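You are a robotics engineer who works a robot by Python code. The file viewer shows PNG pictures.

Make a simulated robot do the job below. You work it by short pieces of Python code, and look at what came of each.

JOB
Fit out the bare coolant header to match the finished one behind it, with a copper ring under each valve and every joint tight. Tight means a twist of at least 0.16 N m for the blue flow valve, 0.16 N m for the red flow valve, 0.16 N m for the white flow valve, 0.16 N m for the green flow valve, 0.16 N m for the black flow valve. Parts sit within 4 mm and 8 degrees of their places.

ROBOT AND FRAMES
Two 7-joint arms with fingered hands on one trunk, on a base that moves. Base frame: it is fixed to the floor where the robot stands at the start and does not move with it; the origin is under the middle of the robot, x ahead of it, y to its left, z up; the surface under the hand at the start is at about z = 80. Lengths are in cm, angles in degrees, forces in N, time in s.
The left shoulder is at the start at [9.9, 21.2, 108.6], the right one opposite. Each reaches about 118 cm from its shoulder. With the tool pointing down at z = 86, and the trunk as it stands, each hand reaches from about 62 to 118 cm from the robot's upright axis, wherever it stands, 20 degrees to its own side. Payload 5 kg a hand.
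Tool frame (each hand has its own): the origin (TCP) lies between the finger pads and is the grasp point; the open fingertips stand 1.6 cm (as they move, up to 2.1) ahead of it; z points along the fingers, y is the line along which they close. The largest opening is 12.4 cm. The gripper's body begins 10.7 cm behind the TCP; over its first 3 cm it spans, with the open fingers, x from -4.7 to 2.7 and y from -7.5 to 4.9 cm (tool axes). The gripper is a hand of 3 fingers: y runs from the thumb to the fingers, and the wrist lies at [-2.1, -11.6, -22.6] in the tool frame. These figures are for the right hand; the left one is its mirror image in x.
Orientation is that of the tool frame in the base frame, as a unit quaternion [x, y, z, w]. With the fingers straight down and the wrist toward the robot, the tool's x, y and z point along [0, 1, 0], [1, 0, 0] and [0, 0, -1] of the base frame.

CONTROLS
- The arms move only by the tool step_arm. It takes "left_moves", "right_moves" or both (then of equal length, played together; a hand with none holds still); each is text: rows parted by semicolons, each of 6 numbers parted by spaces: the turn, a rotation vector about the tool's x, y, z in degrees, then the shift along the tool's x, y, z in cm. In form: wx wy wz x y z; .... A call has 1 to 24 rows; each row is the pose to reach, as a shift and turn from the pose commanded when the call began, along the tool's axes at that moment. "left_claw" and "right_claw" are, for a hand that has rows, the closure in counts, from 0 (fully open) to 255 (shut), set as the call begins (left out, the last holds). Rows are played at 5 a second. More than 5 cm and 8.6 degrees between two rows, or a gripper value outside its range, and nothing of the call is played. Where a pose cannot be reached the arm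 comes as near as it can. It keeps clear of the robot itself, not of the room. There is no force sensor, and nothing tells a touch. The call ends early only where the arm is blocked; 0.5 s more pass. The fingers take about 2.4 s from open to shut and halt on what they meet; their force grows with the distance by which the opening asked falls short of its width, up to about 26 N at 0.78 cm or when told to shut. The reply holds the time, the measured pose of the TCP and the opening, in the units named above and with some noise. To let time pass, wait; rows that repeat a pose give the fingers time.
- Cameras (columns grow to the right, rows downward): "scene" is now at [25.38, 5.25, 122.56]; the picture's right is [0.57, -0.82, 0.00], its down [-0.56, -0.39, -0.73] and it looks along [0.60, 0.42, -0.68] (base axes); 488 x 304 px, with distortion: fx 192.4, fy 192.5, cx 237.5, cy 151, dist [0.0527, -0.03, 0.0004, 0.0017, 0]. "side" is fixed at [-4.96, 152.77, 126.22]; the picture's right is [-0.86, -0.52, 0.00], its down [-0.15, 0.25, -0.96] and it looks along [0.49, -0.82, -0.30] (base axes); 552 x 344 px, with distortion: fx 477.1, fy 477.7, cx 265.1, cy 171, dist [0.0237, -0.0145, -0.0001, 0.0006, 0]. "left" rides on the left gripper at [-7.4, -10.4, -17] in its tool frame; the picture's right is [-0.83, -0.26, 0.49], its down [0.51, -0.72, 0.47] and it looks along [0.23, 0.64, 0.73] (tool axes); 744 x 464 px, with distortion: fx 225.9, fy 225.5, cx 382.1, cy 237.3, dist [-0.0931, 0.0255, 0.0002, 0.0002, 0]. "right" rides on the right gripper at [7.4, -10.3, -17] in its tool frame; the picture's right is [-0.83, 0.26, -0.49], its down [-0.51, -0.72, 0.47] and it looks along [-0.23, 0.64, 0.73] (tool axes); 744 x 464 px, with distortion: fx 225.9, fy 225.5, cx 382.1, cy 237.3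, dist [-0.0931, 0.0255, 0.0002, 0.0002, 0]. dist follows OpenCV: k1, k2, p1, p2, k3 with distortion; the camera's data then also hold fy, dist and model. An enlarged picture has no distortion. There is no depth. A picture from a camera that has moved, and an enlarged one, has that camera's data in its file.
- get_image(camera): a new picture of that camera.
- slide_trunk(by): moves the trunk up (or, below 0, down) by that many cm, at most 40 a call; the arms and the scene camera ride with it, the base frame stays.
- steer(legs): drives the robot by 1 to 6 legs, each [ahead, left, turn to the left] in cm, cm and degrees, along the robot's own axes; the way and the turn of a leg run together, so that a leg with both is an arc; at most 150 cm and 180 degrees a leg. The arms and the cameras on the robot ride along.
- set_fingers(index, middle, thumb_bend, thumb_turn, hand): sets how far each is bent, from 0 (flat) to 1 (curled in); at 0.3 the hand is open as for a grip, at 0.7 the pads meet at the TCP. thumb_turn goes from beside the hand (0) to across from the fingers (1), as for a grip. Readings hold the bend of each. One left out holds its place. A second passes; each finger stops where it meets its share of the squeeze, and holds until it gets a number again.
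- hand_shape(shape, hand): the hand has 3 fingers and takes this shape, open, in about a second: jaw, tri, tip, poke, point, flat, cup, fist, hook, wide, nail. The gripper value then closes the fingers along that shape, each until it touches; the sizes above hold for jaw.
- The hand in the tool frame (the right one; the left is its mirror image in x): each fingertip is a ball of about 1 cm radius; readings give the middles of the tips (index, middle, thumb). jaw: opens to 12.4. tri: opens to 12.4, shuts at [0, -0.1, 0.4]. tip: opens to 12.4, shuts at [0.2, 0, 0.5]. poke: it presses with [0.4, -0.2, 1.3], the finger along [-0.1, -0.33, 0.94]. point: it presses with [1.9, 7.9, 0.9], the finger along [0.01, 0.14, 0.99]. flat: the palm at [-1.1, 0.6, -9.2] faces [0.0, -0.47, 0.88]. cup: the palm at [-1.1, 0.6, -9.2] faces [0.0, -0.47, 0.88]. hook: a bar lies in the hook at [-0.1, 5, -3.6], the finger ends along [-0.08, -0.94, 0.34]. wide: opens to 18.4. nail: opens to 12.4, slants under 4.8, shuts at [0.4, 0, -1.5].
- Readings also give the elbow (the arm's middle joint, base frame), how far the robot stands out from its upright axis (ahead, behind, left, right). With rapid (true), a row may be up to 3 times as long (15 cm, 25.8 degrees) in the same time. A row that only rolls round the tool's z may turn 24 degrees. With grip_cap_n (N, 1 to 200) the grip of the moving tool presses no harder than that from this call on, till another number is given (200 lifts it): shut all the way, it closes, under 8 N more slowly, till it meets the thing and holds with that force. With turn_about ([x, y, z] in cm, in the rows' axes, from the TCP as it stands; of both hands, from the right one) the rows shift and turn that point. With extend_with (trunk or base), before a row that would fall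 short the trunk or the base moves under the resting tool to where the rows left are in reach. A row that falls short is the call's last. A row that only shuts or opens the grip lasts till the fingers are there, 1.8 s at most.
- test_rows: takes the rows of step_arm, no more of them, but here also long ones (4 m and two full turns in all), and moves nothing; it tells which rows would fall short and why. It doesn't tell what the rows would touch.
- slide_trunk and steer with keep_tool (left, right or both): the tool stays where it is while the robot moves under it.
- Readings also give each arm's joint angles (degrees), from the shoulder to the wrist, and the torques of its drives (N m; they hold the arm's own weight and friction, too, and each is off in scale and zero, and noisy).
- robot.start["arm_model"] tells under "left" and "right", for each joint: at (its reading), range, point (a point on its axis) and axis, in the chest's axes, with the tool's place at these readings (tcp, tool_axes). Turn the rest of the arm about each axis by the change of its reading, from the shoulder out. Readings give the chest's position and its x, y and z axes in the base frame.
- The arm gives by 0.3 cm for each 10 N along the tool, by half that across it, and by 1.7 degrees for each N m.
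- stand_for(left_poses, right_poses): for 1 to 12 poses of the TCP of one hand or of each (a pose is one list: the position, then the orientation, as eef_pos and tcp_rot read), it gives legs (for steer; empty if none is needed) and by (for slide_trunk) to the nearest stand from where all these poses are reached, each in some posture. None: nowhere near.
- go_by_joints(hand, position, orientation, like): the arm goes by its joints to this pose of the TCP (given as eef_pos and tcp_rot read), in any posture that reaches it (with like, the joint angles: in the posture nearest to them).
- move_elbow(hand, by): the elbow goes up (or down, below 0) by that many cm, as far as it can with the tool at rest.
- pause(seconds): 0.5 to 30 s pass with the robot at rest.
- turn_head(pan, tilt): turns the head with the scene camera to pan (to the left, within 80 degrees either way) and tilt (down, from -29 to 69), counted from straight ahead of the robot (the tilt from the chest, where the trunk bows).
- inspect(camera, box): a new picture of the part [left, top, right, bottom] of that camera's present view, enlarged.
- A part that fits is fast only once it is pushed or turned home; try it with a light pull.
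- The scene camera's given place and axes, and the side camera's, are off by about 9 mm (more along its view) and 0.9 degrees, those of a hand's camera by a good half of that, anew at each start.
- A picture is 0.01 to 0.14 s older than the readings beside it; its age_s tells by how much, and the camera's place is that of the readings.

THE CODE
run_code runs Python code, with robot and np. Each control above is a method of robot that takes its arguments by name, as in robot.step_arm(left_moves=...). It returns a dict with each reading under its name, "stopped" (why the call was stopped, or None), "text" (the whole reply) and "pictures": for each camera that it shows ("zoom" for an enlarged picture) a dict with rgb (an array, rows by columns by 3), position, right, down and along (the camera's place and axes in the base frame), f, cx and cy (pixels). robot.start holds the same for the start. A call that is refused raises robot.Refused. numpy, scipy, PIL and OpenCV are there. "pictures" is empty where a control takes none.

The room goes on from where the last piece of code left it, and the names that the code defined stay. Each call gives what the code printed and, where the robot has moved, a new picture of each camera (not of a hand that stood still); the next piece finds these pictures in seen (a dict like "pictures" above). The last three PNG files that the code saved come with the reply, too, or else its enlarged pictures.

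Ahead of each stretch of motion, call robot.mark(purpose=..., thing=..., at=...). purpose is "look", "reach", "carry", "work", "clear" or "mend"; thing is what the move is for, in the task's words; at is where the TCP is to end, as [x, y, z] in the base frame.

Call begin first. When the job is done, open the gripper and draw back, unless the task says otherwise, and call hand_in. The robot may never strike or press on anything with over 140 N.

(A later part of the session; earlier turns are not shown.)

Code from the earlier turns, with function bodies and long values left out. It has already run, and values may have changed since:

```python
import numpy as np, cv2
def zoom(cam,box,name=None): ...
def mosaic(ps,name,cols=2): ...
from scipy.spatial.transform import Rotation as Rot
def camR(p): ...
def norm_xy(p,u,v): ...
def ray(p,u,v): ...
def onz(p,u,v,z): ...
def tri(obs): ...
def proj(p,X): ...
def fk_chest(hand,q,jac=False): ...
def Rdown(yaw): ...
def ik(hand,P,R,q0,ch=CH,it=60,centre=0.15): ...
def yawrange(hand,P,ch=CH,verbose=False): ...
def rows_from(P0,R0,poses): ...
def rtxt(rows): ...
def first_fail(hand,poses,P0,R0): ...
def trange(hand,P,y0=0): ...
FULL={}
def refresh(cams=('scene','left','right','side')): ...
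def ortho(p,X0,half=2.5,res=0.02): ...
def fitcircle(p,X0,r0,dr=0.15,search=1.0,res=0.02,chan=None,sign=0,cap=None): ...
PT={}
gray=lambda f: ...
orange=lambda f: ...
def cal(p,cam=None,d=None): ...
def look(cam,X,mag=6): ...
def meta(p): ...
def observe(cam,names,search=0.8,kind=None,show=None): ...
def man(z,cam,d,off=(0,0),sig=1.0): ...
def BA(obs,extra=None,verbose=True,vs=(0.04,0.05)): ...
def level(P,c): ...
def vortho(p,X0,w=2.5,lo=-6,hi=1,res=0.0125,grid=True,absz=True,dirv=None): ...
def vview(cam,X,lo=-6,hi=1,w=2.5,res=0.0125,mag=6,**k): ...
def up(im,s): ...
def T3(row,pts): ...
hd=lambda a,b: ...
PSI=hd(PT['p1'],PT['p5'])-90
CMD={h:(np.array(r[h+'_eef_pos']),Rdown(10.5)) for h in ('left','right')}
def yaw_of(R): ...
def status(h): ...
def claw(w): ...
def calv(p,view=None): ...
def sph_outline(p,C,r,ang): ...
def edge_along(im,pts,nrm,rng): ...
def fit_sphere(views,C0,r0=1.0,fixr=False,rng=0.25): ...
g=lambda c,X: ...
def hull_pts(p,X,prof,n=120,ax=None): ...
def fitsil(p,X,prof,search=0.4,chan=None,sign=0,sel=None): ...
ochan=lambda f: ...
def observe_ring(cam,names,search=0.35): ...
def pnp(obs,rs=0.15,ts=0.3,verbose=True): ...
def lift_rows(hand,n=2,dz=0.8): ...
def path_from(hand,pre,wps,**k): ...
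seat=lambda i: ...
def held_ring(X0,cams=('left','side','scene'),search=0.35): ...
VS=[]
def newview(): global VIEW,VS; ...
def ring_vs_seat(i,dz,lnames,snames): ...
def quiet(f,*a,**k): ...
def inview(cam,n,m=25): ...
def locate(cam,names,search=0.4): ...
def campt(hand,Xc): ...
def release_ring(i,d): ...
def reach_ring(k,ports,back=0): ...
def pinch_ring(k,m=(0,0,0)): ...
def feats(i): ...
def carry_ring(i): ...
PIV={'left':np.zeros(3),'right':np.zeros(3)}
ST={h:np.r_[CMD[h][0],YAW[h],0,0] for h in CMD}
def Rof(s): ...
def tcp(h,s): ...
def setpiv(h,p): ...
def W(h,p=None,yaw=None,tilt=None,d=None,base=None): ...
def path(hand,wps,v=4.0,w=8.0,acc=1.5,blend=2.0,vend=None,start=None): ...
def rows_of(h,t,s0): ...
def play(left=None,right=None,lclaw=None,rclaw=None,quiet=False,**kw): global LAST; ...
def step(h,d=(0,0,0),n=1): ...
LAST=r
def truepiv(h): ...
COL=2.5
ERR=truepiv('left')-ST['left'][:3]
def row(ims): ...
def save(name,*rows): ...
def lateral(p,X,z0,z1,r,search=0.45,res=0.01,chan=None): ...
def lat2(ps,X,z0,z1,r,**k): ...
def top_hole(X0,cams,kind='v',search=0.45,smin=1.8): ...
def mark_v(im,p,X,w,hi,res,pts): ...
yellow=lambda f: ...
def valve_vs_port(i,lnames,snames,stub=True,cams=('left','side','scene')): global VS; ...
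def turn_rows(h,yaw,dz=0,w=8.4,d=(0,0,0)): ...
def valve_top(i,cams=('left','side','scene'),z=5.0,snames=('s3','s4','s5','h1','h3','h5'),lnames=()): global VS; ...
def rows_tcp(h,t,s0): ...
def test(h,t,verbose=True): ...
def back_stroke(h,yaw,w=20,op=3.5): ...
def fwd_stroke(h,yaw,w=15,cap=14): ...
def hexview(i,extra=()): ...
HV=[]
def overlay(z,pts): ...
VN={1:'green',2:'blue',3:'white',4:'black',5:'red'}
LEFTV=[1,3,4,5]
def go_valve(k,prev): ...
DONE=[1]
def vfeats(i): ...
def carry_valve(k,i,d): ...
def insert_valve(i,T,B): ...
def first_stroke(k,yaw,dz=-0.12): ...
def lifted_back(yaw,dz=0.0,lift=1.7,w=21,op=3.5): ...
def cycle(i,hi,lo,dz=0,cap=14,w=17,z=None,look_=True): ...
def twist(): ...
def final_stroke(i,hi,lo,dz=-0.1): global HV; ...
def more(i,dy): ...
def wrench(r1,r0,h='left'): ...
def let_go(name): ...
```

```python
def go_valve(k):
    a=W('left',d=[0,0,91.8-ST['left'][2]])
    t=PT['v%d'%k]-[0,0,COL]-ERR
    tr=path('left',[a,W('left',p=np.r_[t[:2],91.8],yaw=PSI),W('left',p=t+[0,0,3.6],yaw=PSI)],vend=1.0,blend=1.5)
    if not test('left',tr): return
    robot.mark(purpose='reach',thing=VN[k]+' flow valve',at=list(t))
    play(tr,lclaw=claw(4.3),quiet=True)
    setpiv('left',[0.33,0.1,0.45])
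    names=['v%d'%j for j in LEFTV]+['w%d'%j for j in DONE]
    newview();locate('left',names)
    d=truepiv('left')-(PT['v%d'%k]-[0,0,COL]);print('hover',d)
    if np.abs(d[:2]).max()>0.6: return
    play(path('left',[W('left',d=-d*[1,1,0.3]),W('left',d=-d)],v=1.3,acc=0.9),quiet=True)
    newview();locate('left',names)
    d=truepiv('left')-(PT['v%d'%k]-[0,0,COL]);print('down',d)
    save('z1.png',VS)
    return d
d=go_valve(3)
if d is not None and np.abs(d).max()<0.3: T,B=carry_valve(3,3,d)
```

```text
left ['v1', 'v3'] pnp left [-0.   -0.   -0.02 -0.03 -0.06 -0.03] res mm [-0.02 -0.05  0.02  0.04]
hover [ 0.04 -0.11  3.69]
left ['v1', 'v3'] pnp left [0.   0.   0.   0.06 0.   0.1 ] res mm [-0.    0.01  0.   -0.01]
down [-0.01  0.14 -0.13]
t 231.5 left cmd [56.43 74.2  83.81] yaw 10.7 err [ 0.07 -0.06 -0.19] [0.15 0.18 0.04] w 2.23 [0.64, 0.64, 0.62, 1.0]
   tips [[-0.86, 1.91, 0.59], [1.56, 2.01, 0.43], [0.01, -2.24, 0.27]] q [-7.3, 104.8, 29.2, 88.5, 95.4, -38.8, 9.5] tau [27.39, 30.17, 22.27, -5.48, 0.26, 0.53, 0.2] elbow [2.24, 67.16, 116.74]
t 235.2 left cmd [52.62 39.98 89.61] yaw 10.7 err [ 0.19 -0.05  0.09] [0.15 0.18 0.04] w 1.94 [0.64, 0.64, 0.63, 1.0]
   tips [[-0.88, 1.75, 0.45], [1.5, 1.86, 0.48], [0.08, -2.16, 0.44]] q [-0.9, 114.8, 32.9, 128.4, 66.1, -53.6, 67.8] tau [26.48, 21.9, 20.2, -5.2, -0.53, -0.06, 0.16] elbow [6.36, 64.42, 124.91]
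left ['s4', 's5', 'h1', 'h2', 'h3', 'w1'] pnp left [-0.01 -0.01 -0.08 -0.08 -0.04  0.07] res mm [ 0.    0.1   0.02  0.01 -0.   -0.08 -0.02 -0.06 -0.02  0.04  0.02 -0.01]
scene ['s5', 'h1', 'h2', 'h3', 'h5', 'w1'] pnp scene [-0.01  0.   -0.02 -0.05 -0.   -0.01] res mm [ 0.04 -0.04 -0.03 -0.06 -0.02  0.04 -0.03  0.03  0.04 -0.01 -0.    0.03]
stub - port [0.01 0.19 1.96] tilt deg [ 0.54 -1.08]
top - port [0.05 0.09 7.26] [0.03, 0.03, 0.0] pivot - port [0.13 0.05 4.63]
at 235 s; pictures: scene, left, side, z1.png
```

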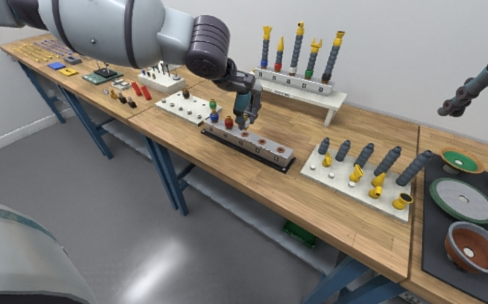

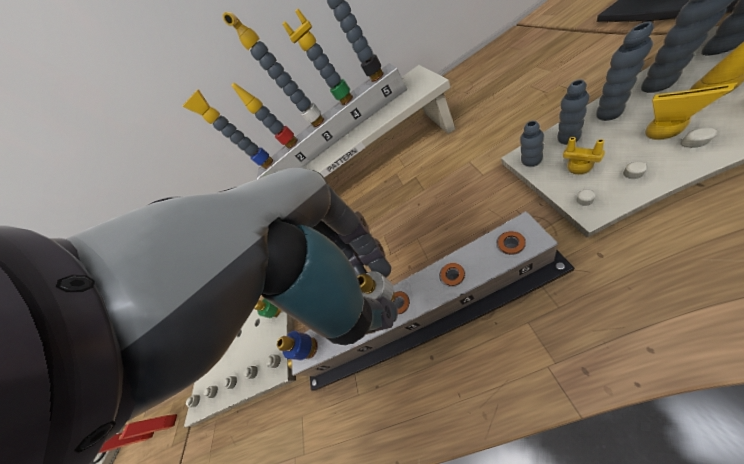

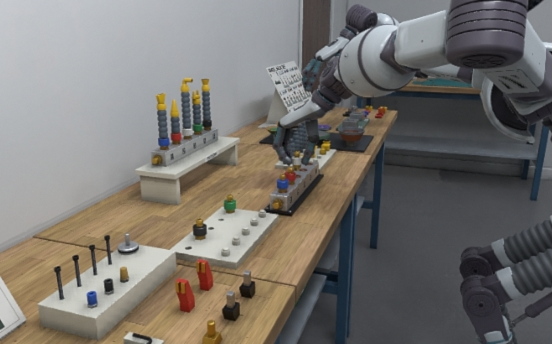

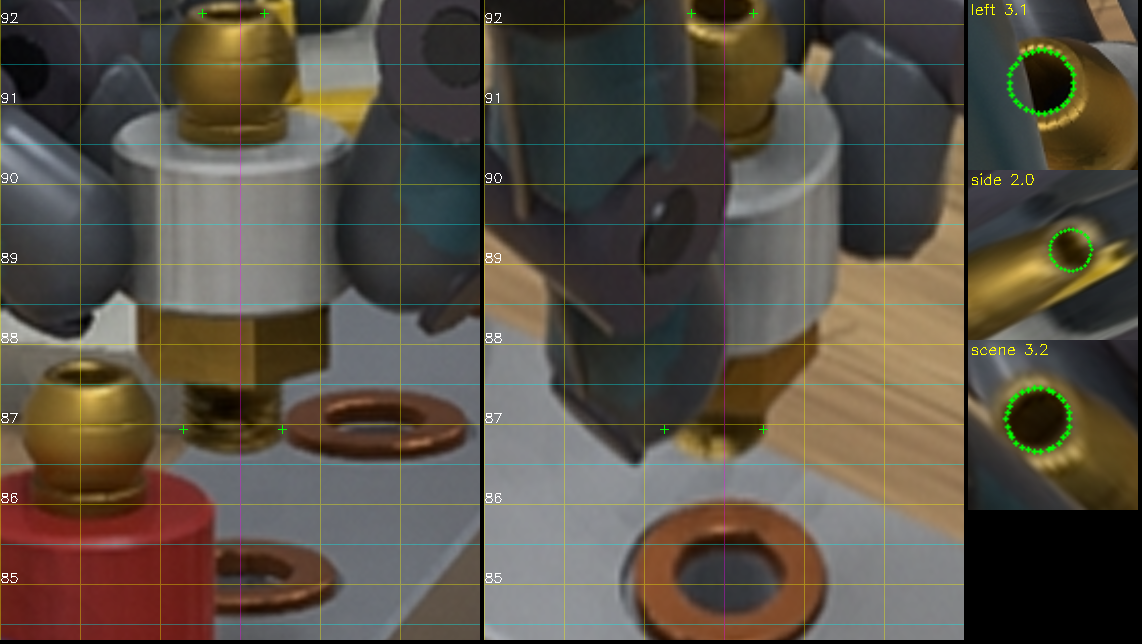

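```python
B[:2]=PT['p3'][:2]+[0.03,0.18]
T,B=insert_valve(3,T,B)
setpiv('left',[0.36,0.05,0.45])
for y in (-172,-180,-188): print(y,test('left',turn_rows('left',y,w=15)))
for y in (110,120,128): print(y,test('left',turn_rows('left',y,w=15)))
```

```text
t 236.6 left cmd [52.59 39.82 87.35] yaw 10.7 err [ 0.09 -0.2   0.31] [0.16 0.02 0.04] w 1.94 [0.65, 0.64, 0.63, 1.0]
   tips [[-0.88, 1.75, 0.45], [1.5, 1.86, 0.48], [0.08, -2.16, 0.44]] q [-3.2, 115.1, 32.4, 128.7, 62.7, -52.4, 70.3] tau [24.24, 21.86, 18.4, -5.02, -0.26, -0.22, 0.16] elbow [7.12, 64.84, 123.88]
left ['s4', 's5', 'h1', 'h2', 'w1'] pnp left [ 0.09  0.07 -0.08 -0.04 -0.12  0.  ] res mm [-0.1   0.04 -0.    0.03  0.01 -0.08 -0.01 -0.01  0.09  0.01]
scene ['s5', 'h1', 'h2', 'h3', 'h5', 'w1'] pnp scene [-0.01  0.01 -0.01 -0.04 -0.   -0.  ] res mm [ 0.01 -0.06 -0.02 -0.03  0.01  0.04 -0.03  0.04  0.03 -0.02 -0.    0.03]
top - port [-0.01 -0.01  5.14] [0.02, 0.01, 0.01] pivot - port [ 0.09 -0.08  2.47]
-172 True
-180 True
-188 True
110 True
120 True
128 True
at 237 s; pictures: scene, left, side, z1.png
```

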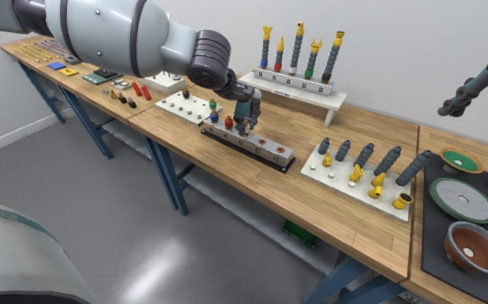

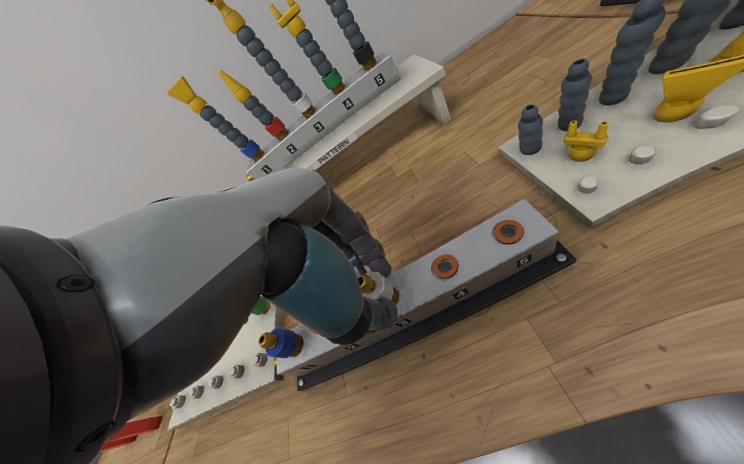

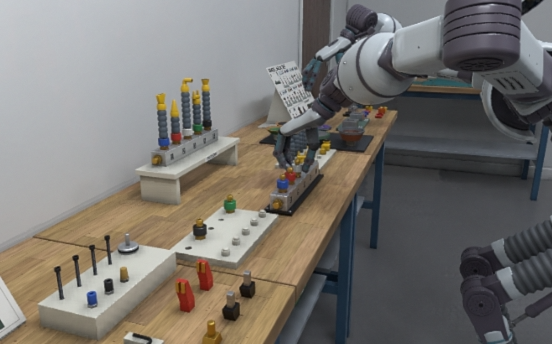

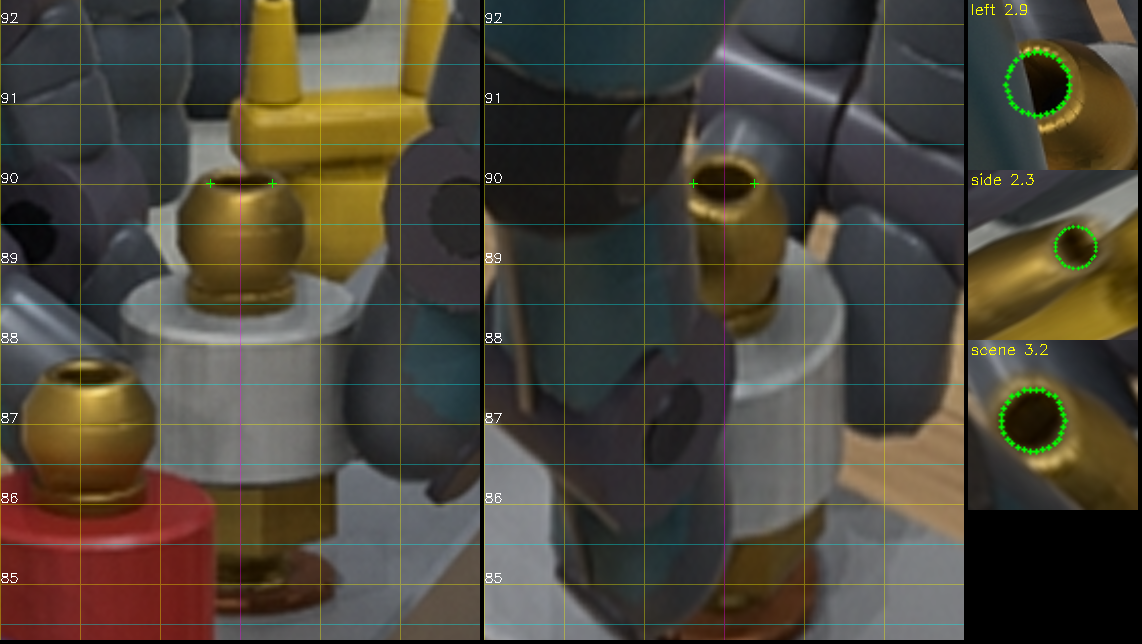

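```python
def lifted_back(yaw,dz=0.0,lift=1.7,w=21,centre=None):
    s=W('left');y0=s[3];sh=np.zeros(3) if centre is None else np.r_[np.array(centre)-s[:2],0]
    a=[W('left',d=[0,0,lift*0.4],yaw=y0+4),W('left',d=sh+[0,0,lift],yaw=y0+12)]
    e=[W('left',d=sh+[0,0,lift*0.4+dz],yaw=yaw-3),W('left',d=sh+[0,0,dz],yaw=yaw)]
    mid=path('left',[W('left',d=sh+[0,0,lift],yaw=yaw-11)],w=w,acc=3.5,start=a[-1])
    return [s]+a+mid+e
def sn(i): return ['s%d'%j for j in range(i+2,6)]+['h1','h3','h5']+['w%d'%j for j in DONE if j<i-1]
def cycle(i,hi,lo,z,cap=14,w=17):
    tr=lifted_back(hi,87.09-ST['left'][2],centre=PT['p%d'%i][:2]+[0.21,0.11])
    if not test('left',tr): return False
    play(tr,lclaw=claw(3.5),quiet=True);s=LAST
    print('back',s['left_joint angles'],np.array(s['left_eef_pos'])-CMD['left'][0],s['left_elbow'])
    tr=turn_rows('left',lo,w=w)
    if not test('left',tr): return False
    play(step('left')+tr,lclaw=255,grip_cap_n=cap)
    valve_top(i,z=z,snames=sn(i))
    return True
first_stroke(3,-182,dz=0.03)
valve_top(3,z=5.07,snames=sn(3))
```

```text
t 240.1 left cmd [52.64 40.54 87.38] yaw -182.0 err [-0.02 -0.01  0.17] [-0.09 -0.24  0.22] w 1.93 [0.65, 0.64, 0.63, 1.0]
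   tips [[-0.88, 1.75, 0.45], [1.5, 1.86, 0.48], [0.02, -2.14, 0.42]] q [-30.0, 134.7, 56.4, 94.5, 124.1, -105.6, -150.6] tau [37.67, 10.98, 19.52, -5.35, 0.68, -1.27, 0.11] elbow [26.13, 57.41, 121.72]
side top - port [-0.02 -0.01  5.08] s 2.3
scene top - port [-0.01  0.01  5.06] s 3.4
at 240 s; pictures: scene, left, side, z1.png
```

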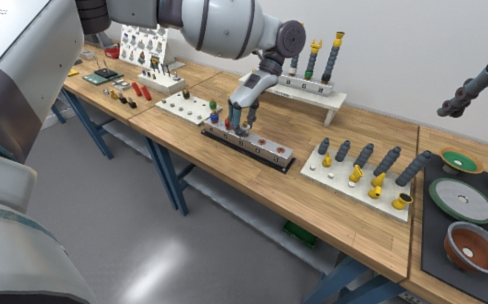

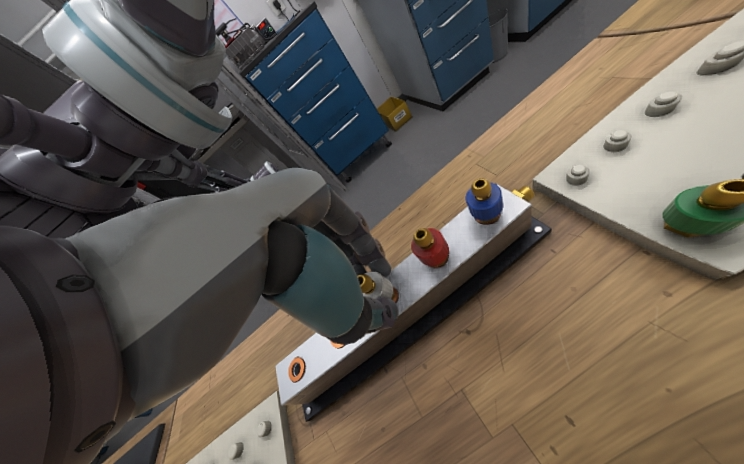

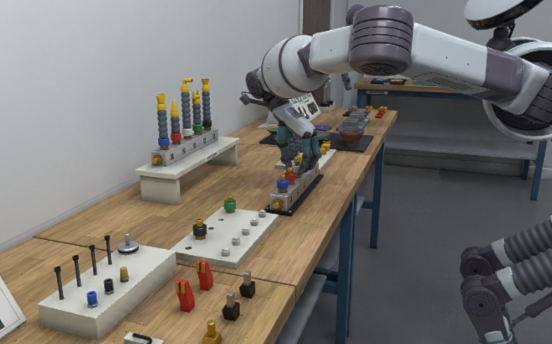

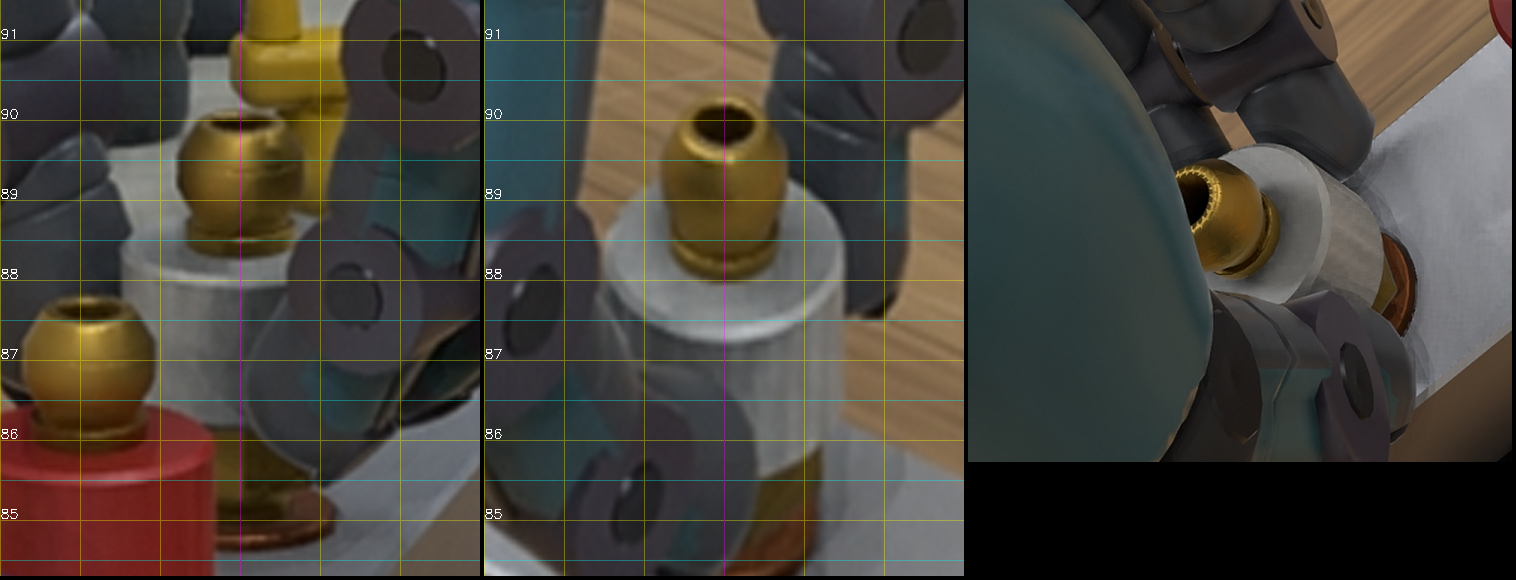

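```python
for z in (4.96,4.85,4.73,4.62):
    if not cycle(3,122,-182,z): break
```

```text
back [-20.2, 139.1, 46.3, 109.2, 100.5, -100.6, 167.0] [0.07 0.07 0.05] [25.81, 54.81, 128.06]
t 251.4 left cmd [52.64 40.65 87.54] yaw -182.0 err [ 0.13 -0.03 -0.05] [-0.16  0.16  0.06] w 2.03 [0.65, 0.64, 0.63, 1.0]
   tips [[-0.88, 1.75, 0.49], [1.59, 2.02, 0.39], [-0.13, -2.19, 0.34]] q [-32.8, 134.0, 59.7, 94.1, 122.8, -107.3, -149.7] tau [40.23, 10.86, 20.14, -5.03, 1.57, -2.19, 0.08] elbow [26.08, 57.98, 120.77]
side top - port [-0.02 -0.01  4.97] s 2.3
scene top - port [-0.01  0.01  4.94] s 3.4
back [-20.7, 138.6, 47.1, 109.3, 100.1, -101.1, 167.0] [ 0.   -0.21  0.1 ] [26.03, 55.29, 127.49]
t 262.4 left cmd [52.64 40.65 87.54] yaw -182.0 err [ 0.08  0.08 -0.12] [-0.   -0.16  0.22] w 2.05 [0.65, 0.64, 0.63, 1.0]
   tips [[-0.92, 1.69, 0.45], [1.61, 1.98, 0.6], [0.03, -2.2, 0.3]] q [-30.0, 134.5, 56.9, 94.6, 123.8, -106.1, -150.3] tau [39.65, 11.06, 19.55, -5.19, 1.78, -1.62, 0.05] elbow [25.94, 57.52, 121.45]
side top - port [-0.02 -0.01  4.86] s 2.3
scene top - port [-0.01  0.01  4.83] s 3.4
back [-20.3, 139.1, 46.3, 109.1, 100.4, -100.6, 166.8] [ 0.2  -0.07 -0.08] [25.77, 54.85, 128.39]
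t 273.3 left cmd [52.64 40.65 87.54] yaw -182.0 err [0.03 0.22 0.13] [-0.4   0.09  0.22] w 2.04 [0.66, 0.63, 0.63, 1.0]
   tips [[-0.9, 1.63, 0.37], [1.64, 2.03, 0.63], [0.01, -2.15, 0.31]] q [-31.8, 134.0, 58.8, 94.2, 123.1, -107.0, -150.1] tau [40.67, 11.55, 20.97, -5.34, 1.68, -1.22, 0.04] elbow [25.89, 57.57, 120.83]
side top - port [-0.02 -0.01  4.75] s 2.3
scene top - port [-0.01  0.01  4.72] s 3.4
back [-20.5, 138.8, 46.6, 109.4, 100.1, -100.6, 167.1] [-0.05 -0.06  0.08] [25.62, 54.86, 127.92]
t 284.4 left cmd [52.64 40.65 87.54] yaw -182.0 err [ 0.04 -0.02 -0.03] [-0.24  0.09  0.38] w 2.22 [0.66, 0.64, 0.62, 1.0]
   tips [[-0.89, 1.76, 0.41], [1.51, 1.95, 0.42], [0.02, -2.2, 0.29]] q [-30.4, 134.5, 57.0, 94.4, 124.0, -106.2, -150.3] tau [41.58, 10.56, 20.31, -5.73, 1.23, -2.15, 0.09] elbow [26.13, 57.46, 121.62]
side top - port [-0.03 -0.01  4.65] s 2.3
scene top - port [-0.01  0.01  4.63] s 3.3
at 284 s; pictures: scene, left, side, z1.png
```

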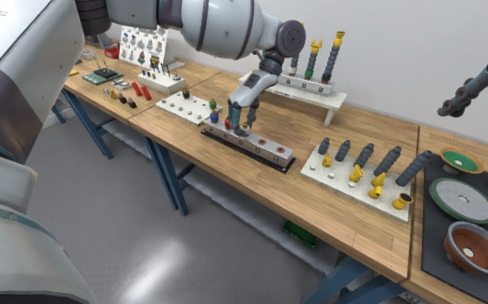

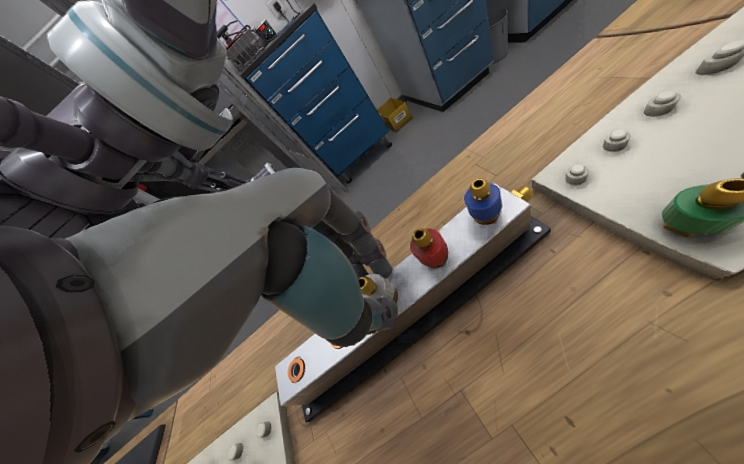

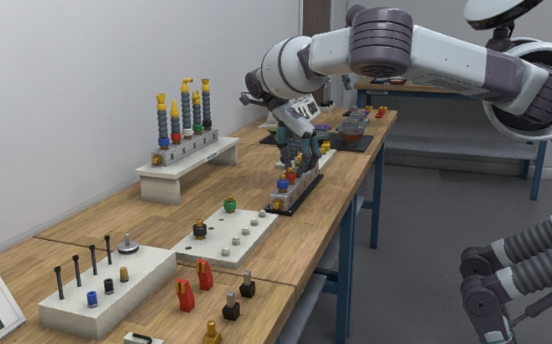

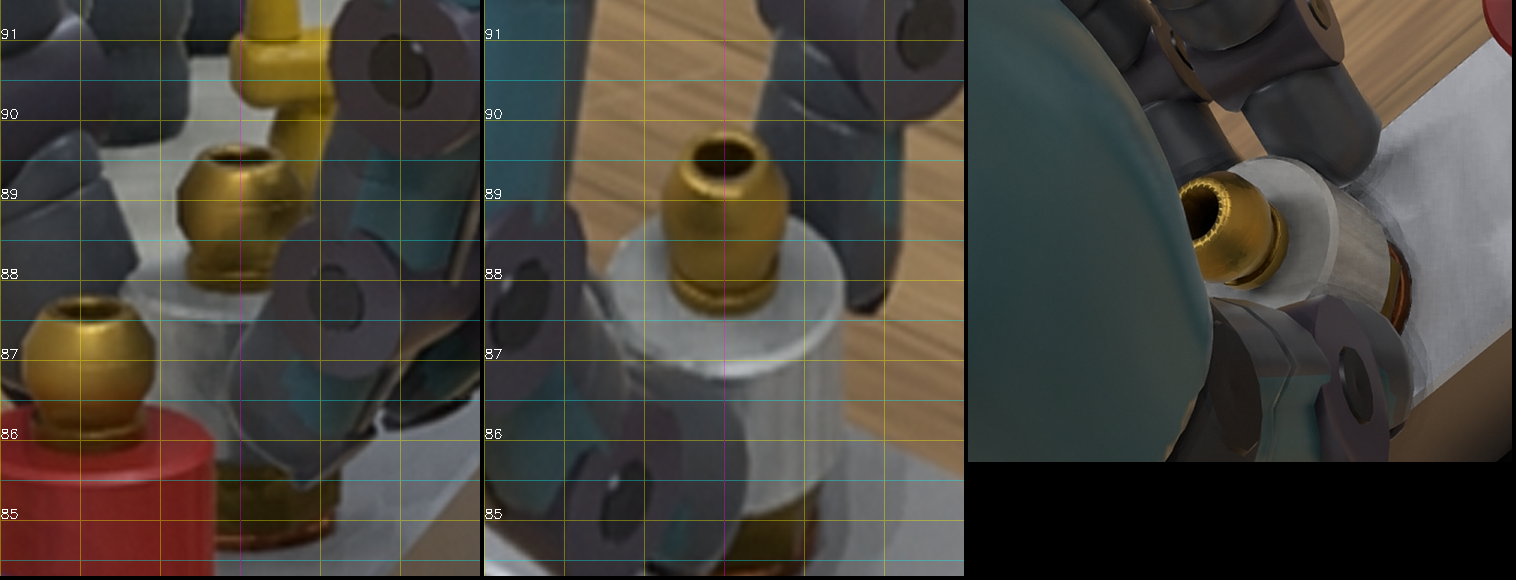

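```python
final_stroke(3,55,-52)
```

```text
t 293.6 left cmd [52.26 40.11 87.44] yaw -52.0 err [ 0.09 -0.1  -0.15] [-0.18 -0.18  1.01] w 1.82 [0.65, 0.66, 0.64, 0.99]
   tips [[-1.03, 1.91, 0.46], [1.59, 1.74, 0.33], [-0.7, -1.88, 0.33]] q [-14.2, 109.3, 44.3, 113.3, 119.1, -45.7, -35.1] tau [29.17, 21.07, 23.1, -3.58, 1.3, 0.2, -0.09] elbow [6.13, 66.12, 118.38]
yaw -52 lag 1.01 deg, thumb x -0.70, tau7 -0.09
side top - port [0.05 0.02 4.89] s 1.9
scene top - port [-0.01  0.01  4.6 ] s 3.4
at 294 s; pictures: scene, left, side, z1.png
```

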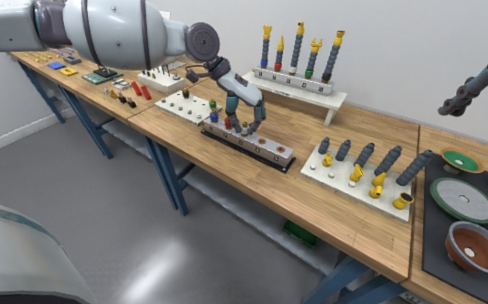

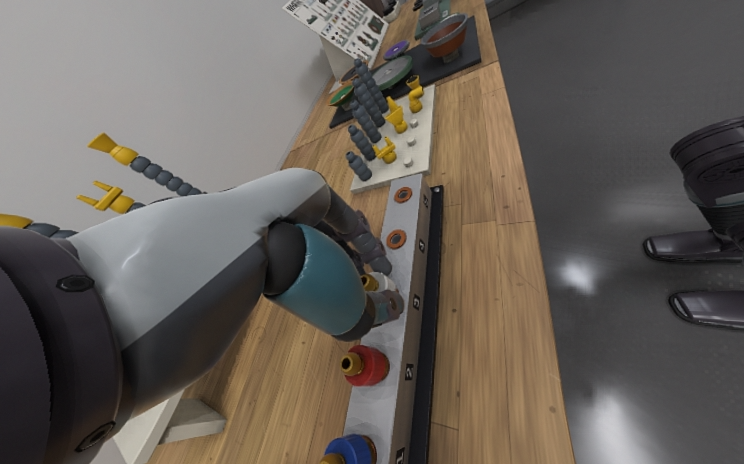

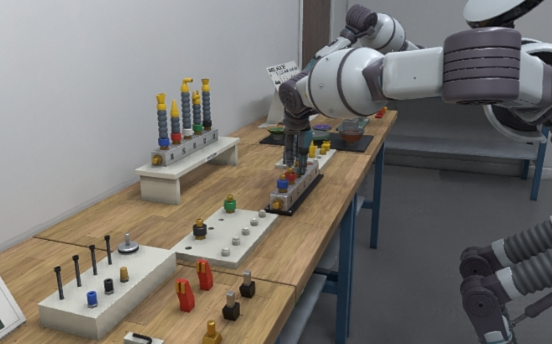

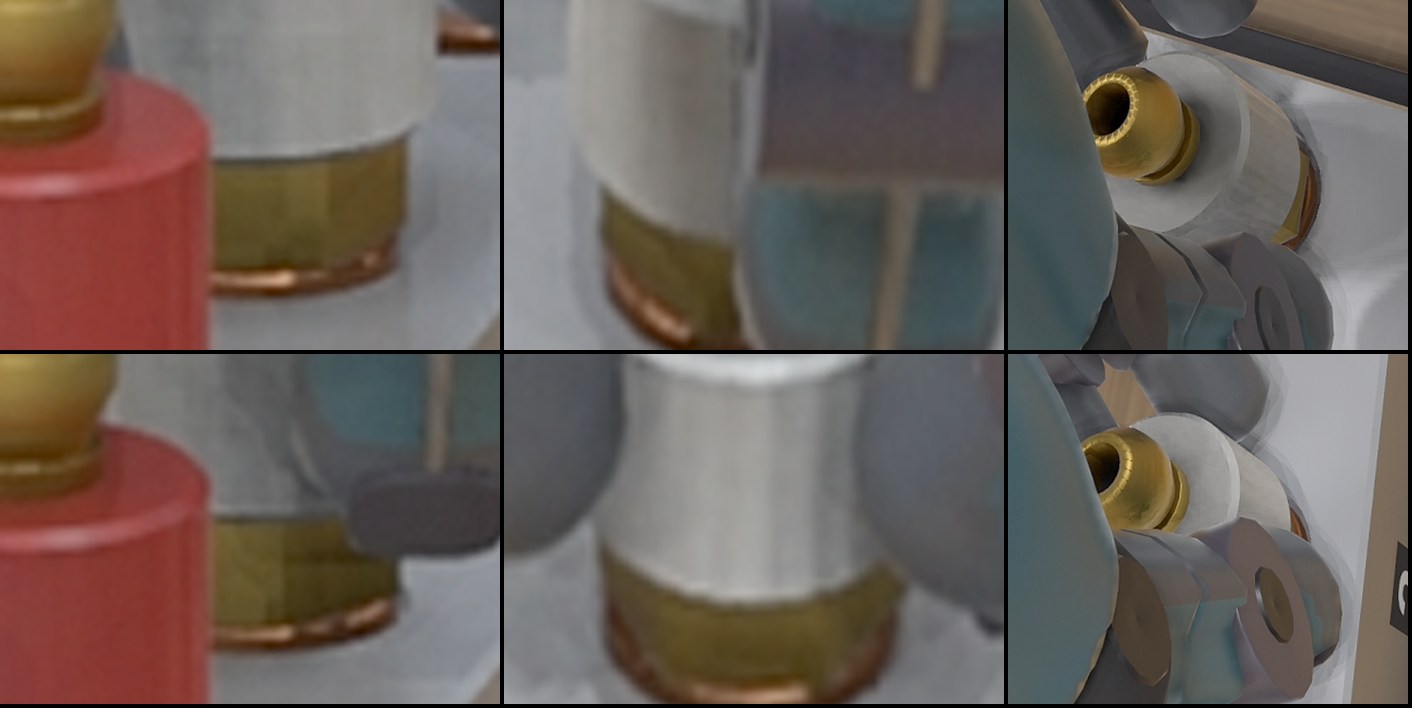

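```python
let_go('white');PT['w3']=PT['p3']+[-0.01,0,4.60];DONE.append(3)
def carry_valve(k,i,d,yaw=PSI):
    play(step('left',-d*[0.8,0.8,0],5) if np.abs(d[:2]).max()>=0.12 else step('left'),lclaw=255,grip_cap_n=14)
    LEFTV.remove(k)
    tg=np.r_[PT['p%d'%i][:2],89.25]-ERR+[0.02,0.04,0]
    robot.mark(purpose='carry',thing=VN[k]+' flow valve',at=list(tg-[0,0,1.8]))
    up_=[W('left',d=[0,0,z]) for z in (0.6,1.6)]
    tr=up_+path('left',[W('left',p=np.r_[ST['left'][:2],93.3]),W('left',p=np.r_[tg[:2],93.3],yaw=yaw),W('left',p=tg,yaw=yaw)],v=4,vend=0.8,start=up_[-1],blend=2.2)
    if not test('left',tr): return None,None
    play(tr)
    return valve_vs_port(i,*vfeats(i))
d=go_valve(1)
if d is not None and np.abs(d).max()<0.3: T,B=carry_valve(1,4,d,-10)
```

```text
t 295.7 left cmd [52.26 40.11 87.44] yaw -52.0 err [0.06 0.05 0.01] [-0.11 -0.04  0.28] w 4.0 [0.57, 0.57, 0.57, 1.0]
   tips [[-1.02, 2.95, 0.47], [1.49, 2.88, 0.53], [0.03, -3.07, 0.38]] q [-14.5, 109.3, 44.6, 112.9, 119.9, -46.2, -36.4] tau [27.29, 21.28, 21.49, -4.4, 1.23, 0.18, 0.13] elbow [6.29, 66.3, 118.14]
by torques: F [-3.74 -0.25  3.52] M [ 0.22 -0.72  0.07] | spring-back [ 0.03 -0.15 -0.16] [-0.07 -0.15  0.72]
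left ['v1', 'v4', 'w1', 'w2'] pnp left [ 0.01  0.   -0.01 -0.13  0.01  0.1 ] res mm [-0.03 -0.07  0.03  0.03  0.01  0.03 -0.01  0.01]
hover [ 0.01 -0.04  3.73]
left ['v1', 'v4', 'w1'] pnp left [ 0.02  0.04 -0.01 -0.02  0.02  0.18] res mm [-0.1  -0.02  0.07 -0.    0.02  0.02]
down [ 0.02 -0.01 -0.18]
t 301.6 left cmd [58.39 64.01 83.77] yaw 10.7 err [ 0.01 -0.09  0.03] [ 0.02 -0.16 -0.12] w 2.27 [0.63, 0.63, 0.63, 1.0]
   tips [[-0.92, 2.07, 0.4], [1.6, 2.01, 0.5], [-0.01, -2.1, 0.37]] q [-9.3, 107.2, 32.1, 99.6, 81.9, -39.7, 29.5] tau [27.2, 26.95, 22.19, -5.36, 0.04, 0.56, 0.21] elbow [4.1, 66.77, 117.67]
t 305.1 left cmd [53.64 33.64 89.51] yaw -10.0 err [-0.05 -0.13  0.1 ] [-0.06  0.25  0.18] w 2.08 [0.64, 0.63, 0.64, 1.0]
   tips [[-0.9, 2.01, 0.34], [1.5, 2.09, 0.49], [-0.09, -2.14, 0.33]] q [-6.5, 117.3, 38.8, 127.4, 73.9, -44.2, 48.8] tau [28.71, 19.05, 20.94, -6.24, -0.05, 0.15, 0.15] elbow [9.39, 64.15, 124.61]
left ['s5', 'h1', 'h2', 'h3', 'w1', 'w2'] pnp left [ 0.05  0.02  0.    0.05 -0.04  0.07] res mm [-0.1   0.04  0.03 -0.02 -0.03 -0.08  0.04  0.04  0.01 -0.02  0.03  0.03]
scene ['h1', 'h2', 'h3', 'h5', 'w1', 'w2'] pnp scene [-0.01  0.01 -0.02 -0.05  0.01 -0.01] res mm [-0.04 -0.05 -0.02  0.02 -0.01  0.01  0.04 -0.   -0.02  0.    0.05  0.02]
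stub - port [0.15 0.   1.92] tilt deg [-1.08  0.06]
top - port [0.06 0.01 7.22] [0.03, 0.01, 0.04] pivot - port [-0.05 -0.06  4.58]
at 305 s; pictures: scene, left, side, z1.png
```

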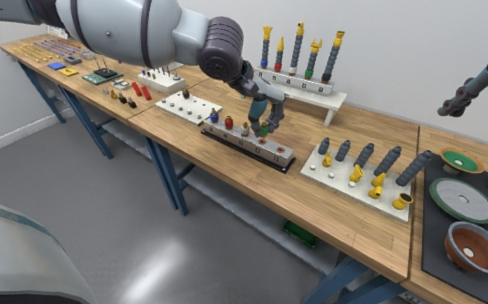

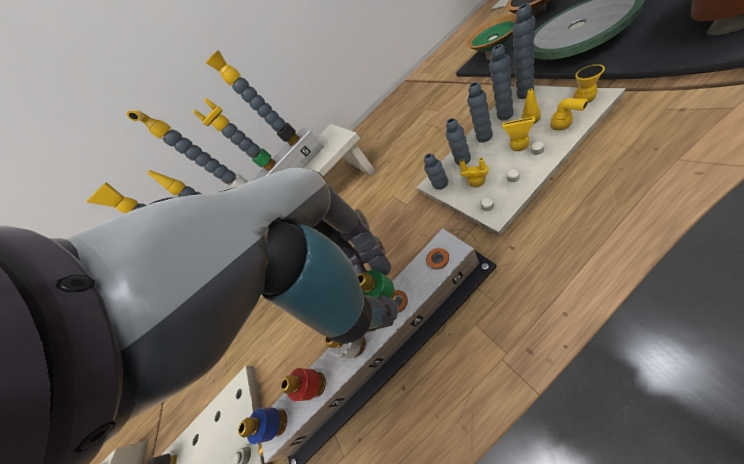

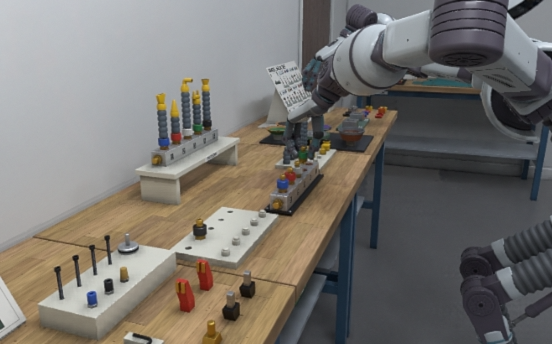

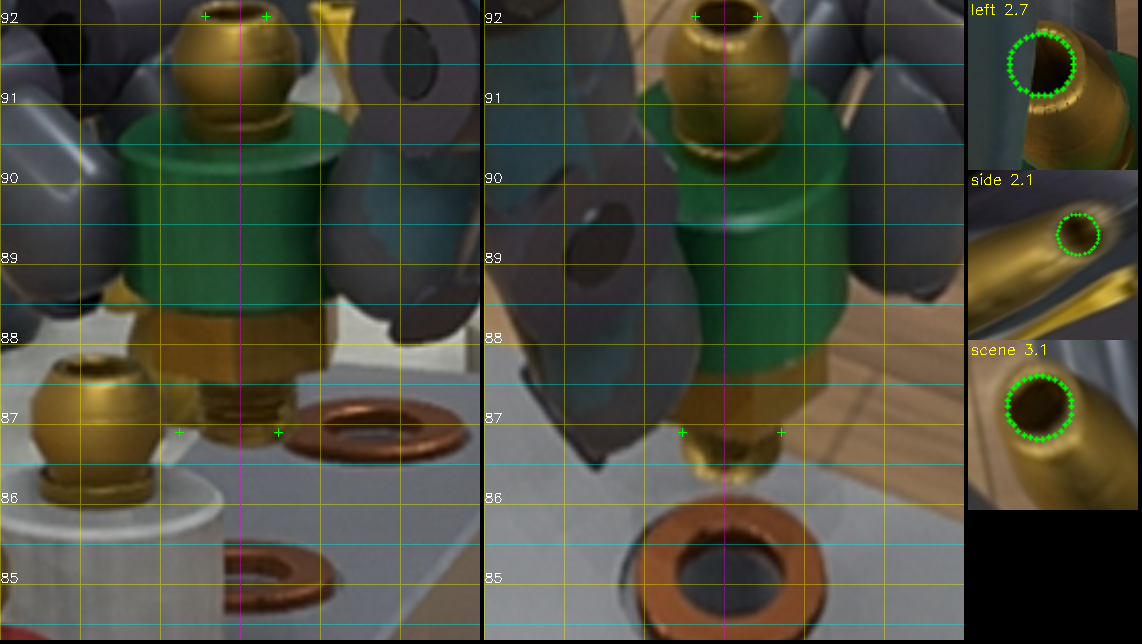

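```python
def stubview(i,z=87.3):
    X=np.r_[PT['p%d'%i][:2],z];g_=lambda im:(255*(im/255.)**0.7).astype(np.uint8)
    save('z1.png',[g_(vortho(calv(look(c,X)),X,2,-1.3,1.5,0.005)) for c in ('side','scene')])
def solve_lat(i,a,b):
    p=PT['p%d'%i];A=[]
    for c in ('side','scene'):
        d=p[:2]-FULL[c]['position'][:2];d/=np.linalg.norm(d);A.append([d[1],-d[0]])
    return np.linalg.solve(np.array(A),[a,b])
stubview(4);print(solve_lat(4,0.106,0.09))
```

```text
[-0.05 -0.15]
at 305 s; pictures: z1.png
```

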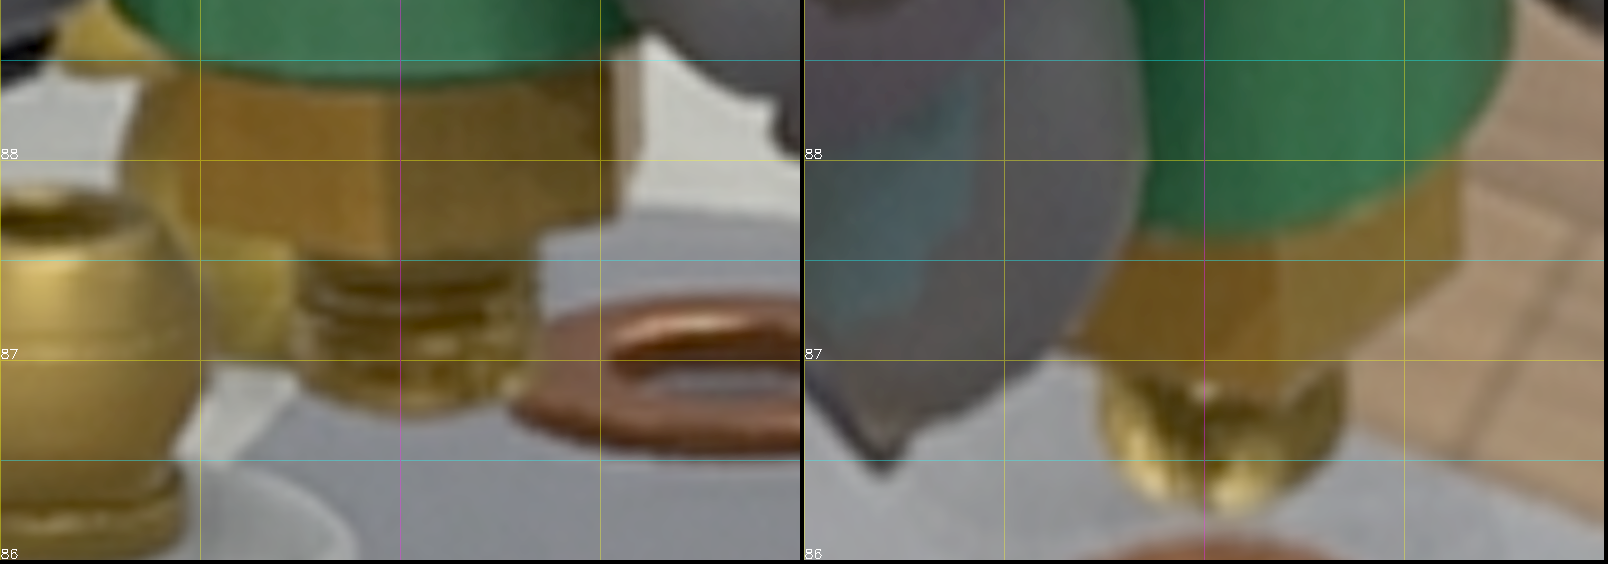

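```python
B[:2]=PT['p4'][:2]+solve_lat(4,0.08,0.0875)
T,B=insert_valve(4,T,B)
setpiv('left',[0.36,0.05,0.45])
for y in (-182,-190,-198): print(y,test('left',turn_rows('left',y,w=15)))
for y in (100,110,118): print(y,test('left',turn_rows('left',y,w=15)))
```

```text
t 306.7 left cmd [53.66 33.76 87.29] yaw -10.0 err [-0.   -0.14  0.25] [-0.09 -0.07  0.18] w 2.08 [0.64, 0.64, 0.64, 1.0]
   tips [[-0.89, 1.94, 0.36], [1.58, 1.9, 0.47], [-0.11, -2.06, 0.4]] q [-8.6, 117.4, 38.1, 127.5, 70.3, -42.7, 50.8] tau [24.86, 18.79, 17.81, -5.71, -0.44, -0.42, 0.05] elbow [9.86, 64.05, 124.03]
left ['s5', 'h1', 'h2', 'h3', 'w1', 'w2'] pnp left [-0.03 -0.03 -0.    0.05 -0.01  0.07] res mm [ 0.   -0.06 -0.04 -0.05 -0.01 -0.01  0.04  0.07 -0.03 -0.03  0.04  0.08]
scene ['h1', 'h2', 'h3', 'h5', 'w1', 'w2'] pnp scene [-0.    0.01 -0.   -0.01  0.01 -0.  ] res mm [-0.04 -0.05  0.01  0.04 -0.05  0.03  0.04 -0.01 -0.03  0.01  0.06 -0.  ]
top - port [-0.04 -0.02  5.15] [0.02, 0.01, 0.01] pivot - port [-0.02  0.    2.44]
-182 True
-190 True
-198 True
100 True
110 True
118 True
at 307 s; pictures: scene, left, side, z1.png
```

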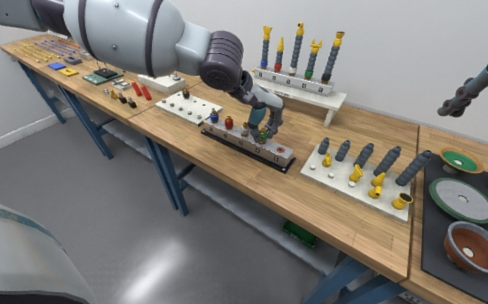

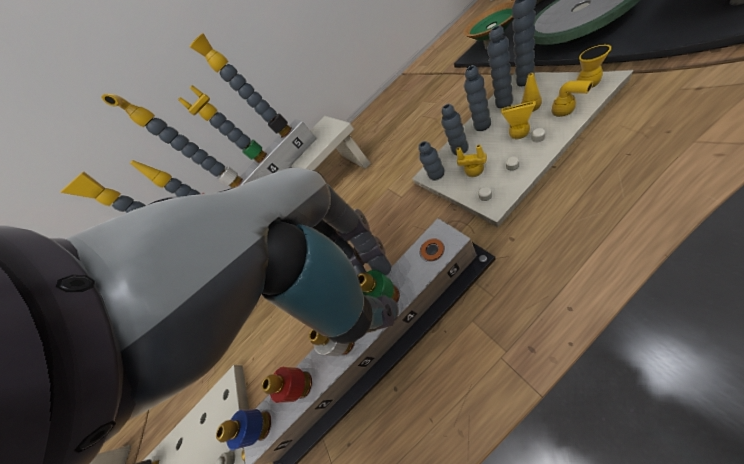

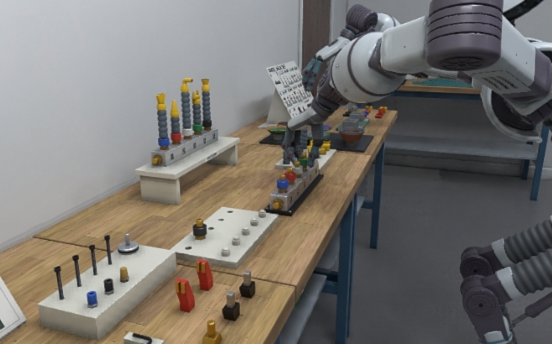

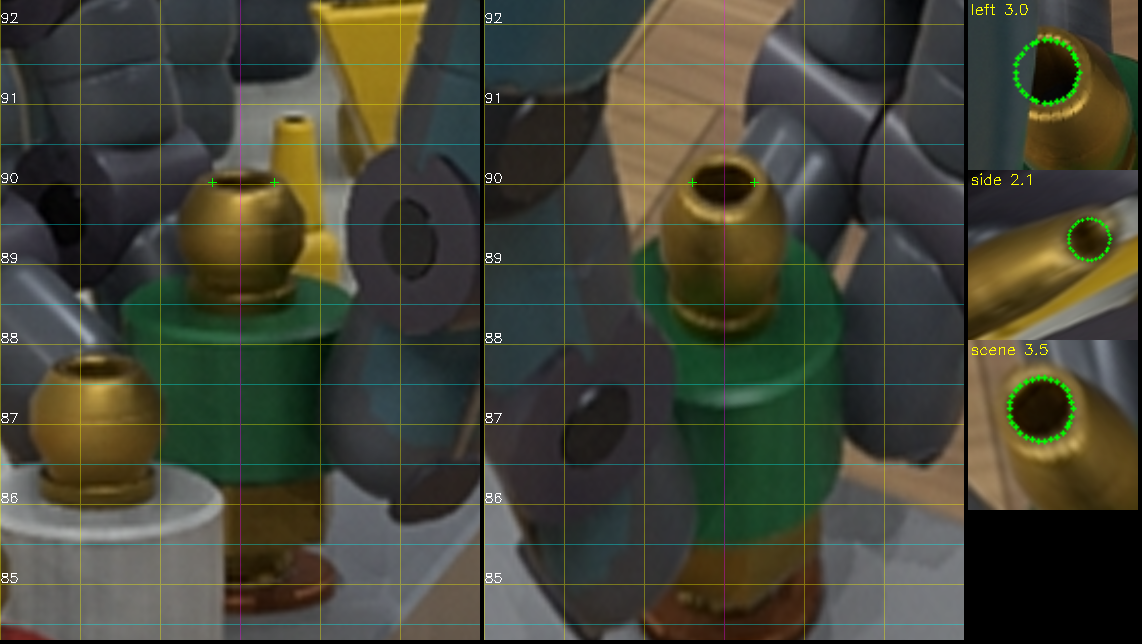

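```python
first_stroke(1,-192,dz=0.03)
valve_top(4,z=5.07,snames=sn(4))
```

```text
t 310.1 left cmd [53.9  34.44 87.32] yaw -192.0 err [ 0.04 -0.14  0.26] [-0.39  0.12 -0.02] w 2.01 [0.65, 0.64, 0.64, 1.0]
   tips [[-0.89, 1.94, 0.36], [1.49, 1.93, 0.43], [0.05, -2.05, 0.45]] q [-35.0, 139.3, 63.8, 96.1, 120.9, -108.2, -151.6] tau [37.46, 3.12, 16.16, -5.68, -0.02, -2.45, 0.42] elbow [29.92, 54.98, 120.52]
side top - port [-0.04 -0.02  5.07] s 2.1
scene top - port [-0.01  0.01  5.06] s 3.4
at 310 s; pictures: scene, left, side, z1.png
```

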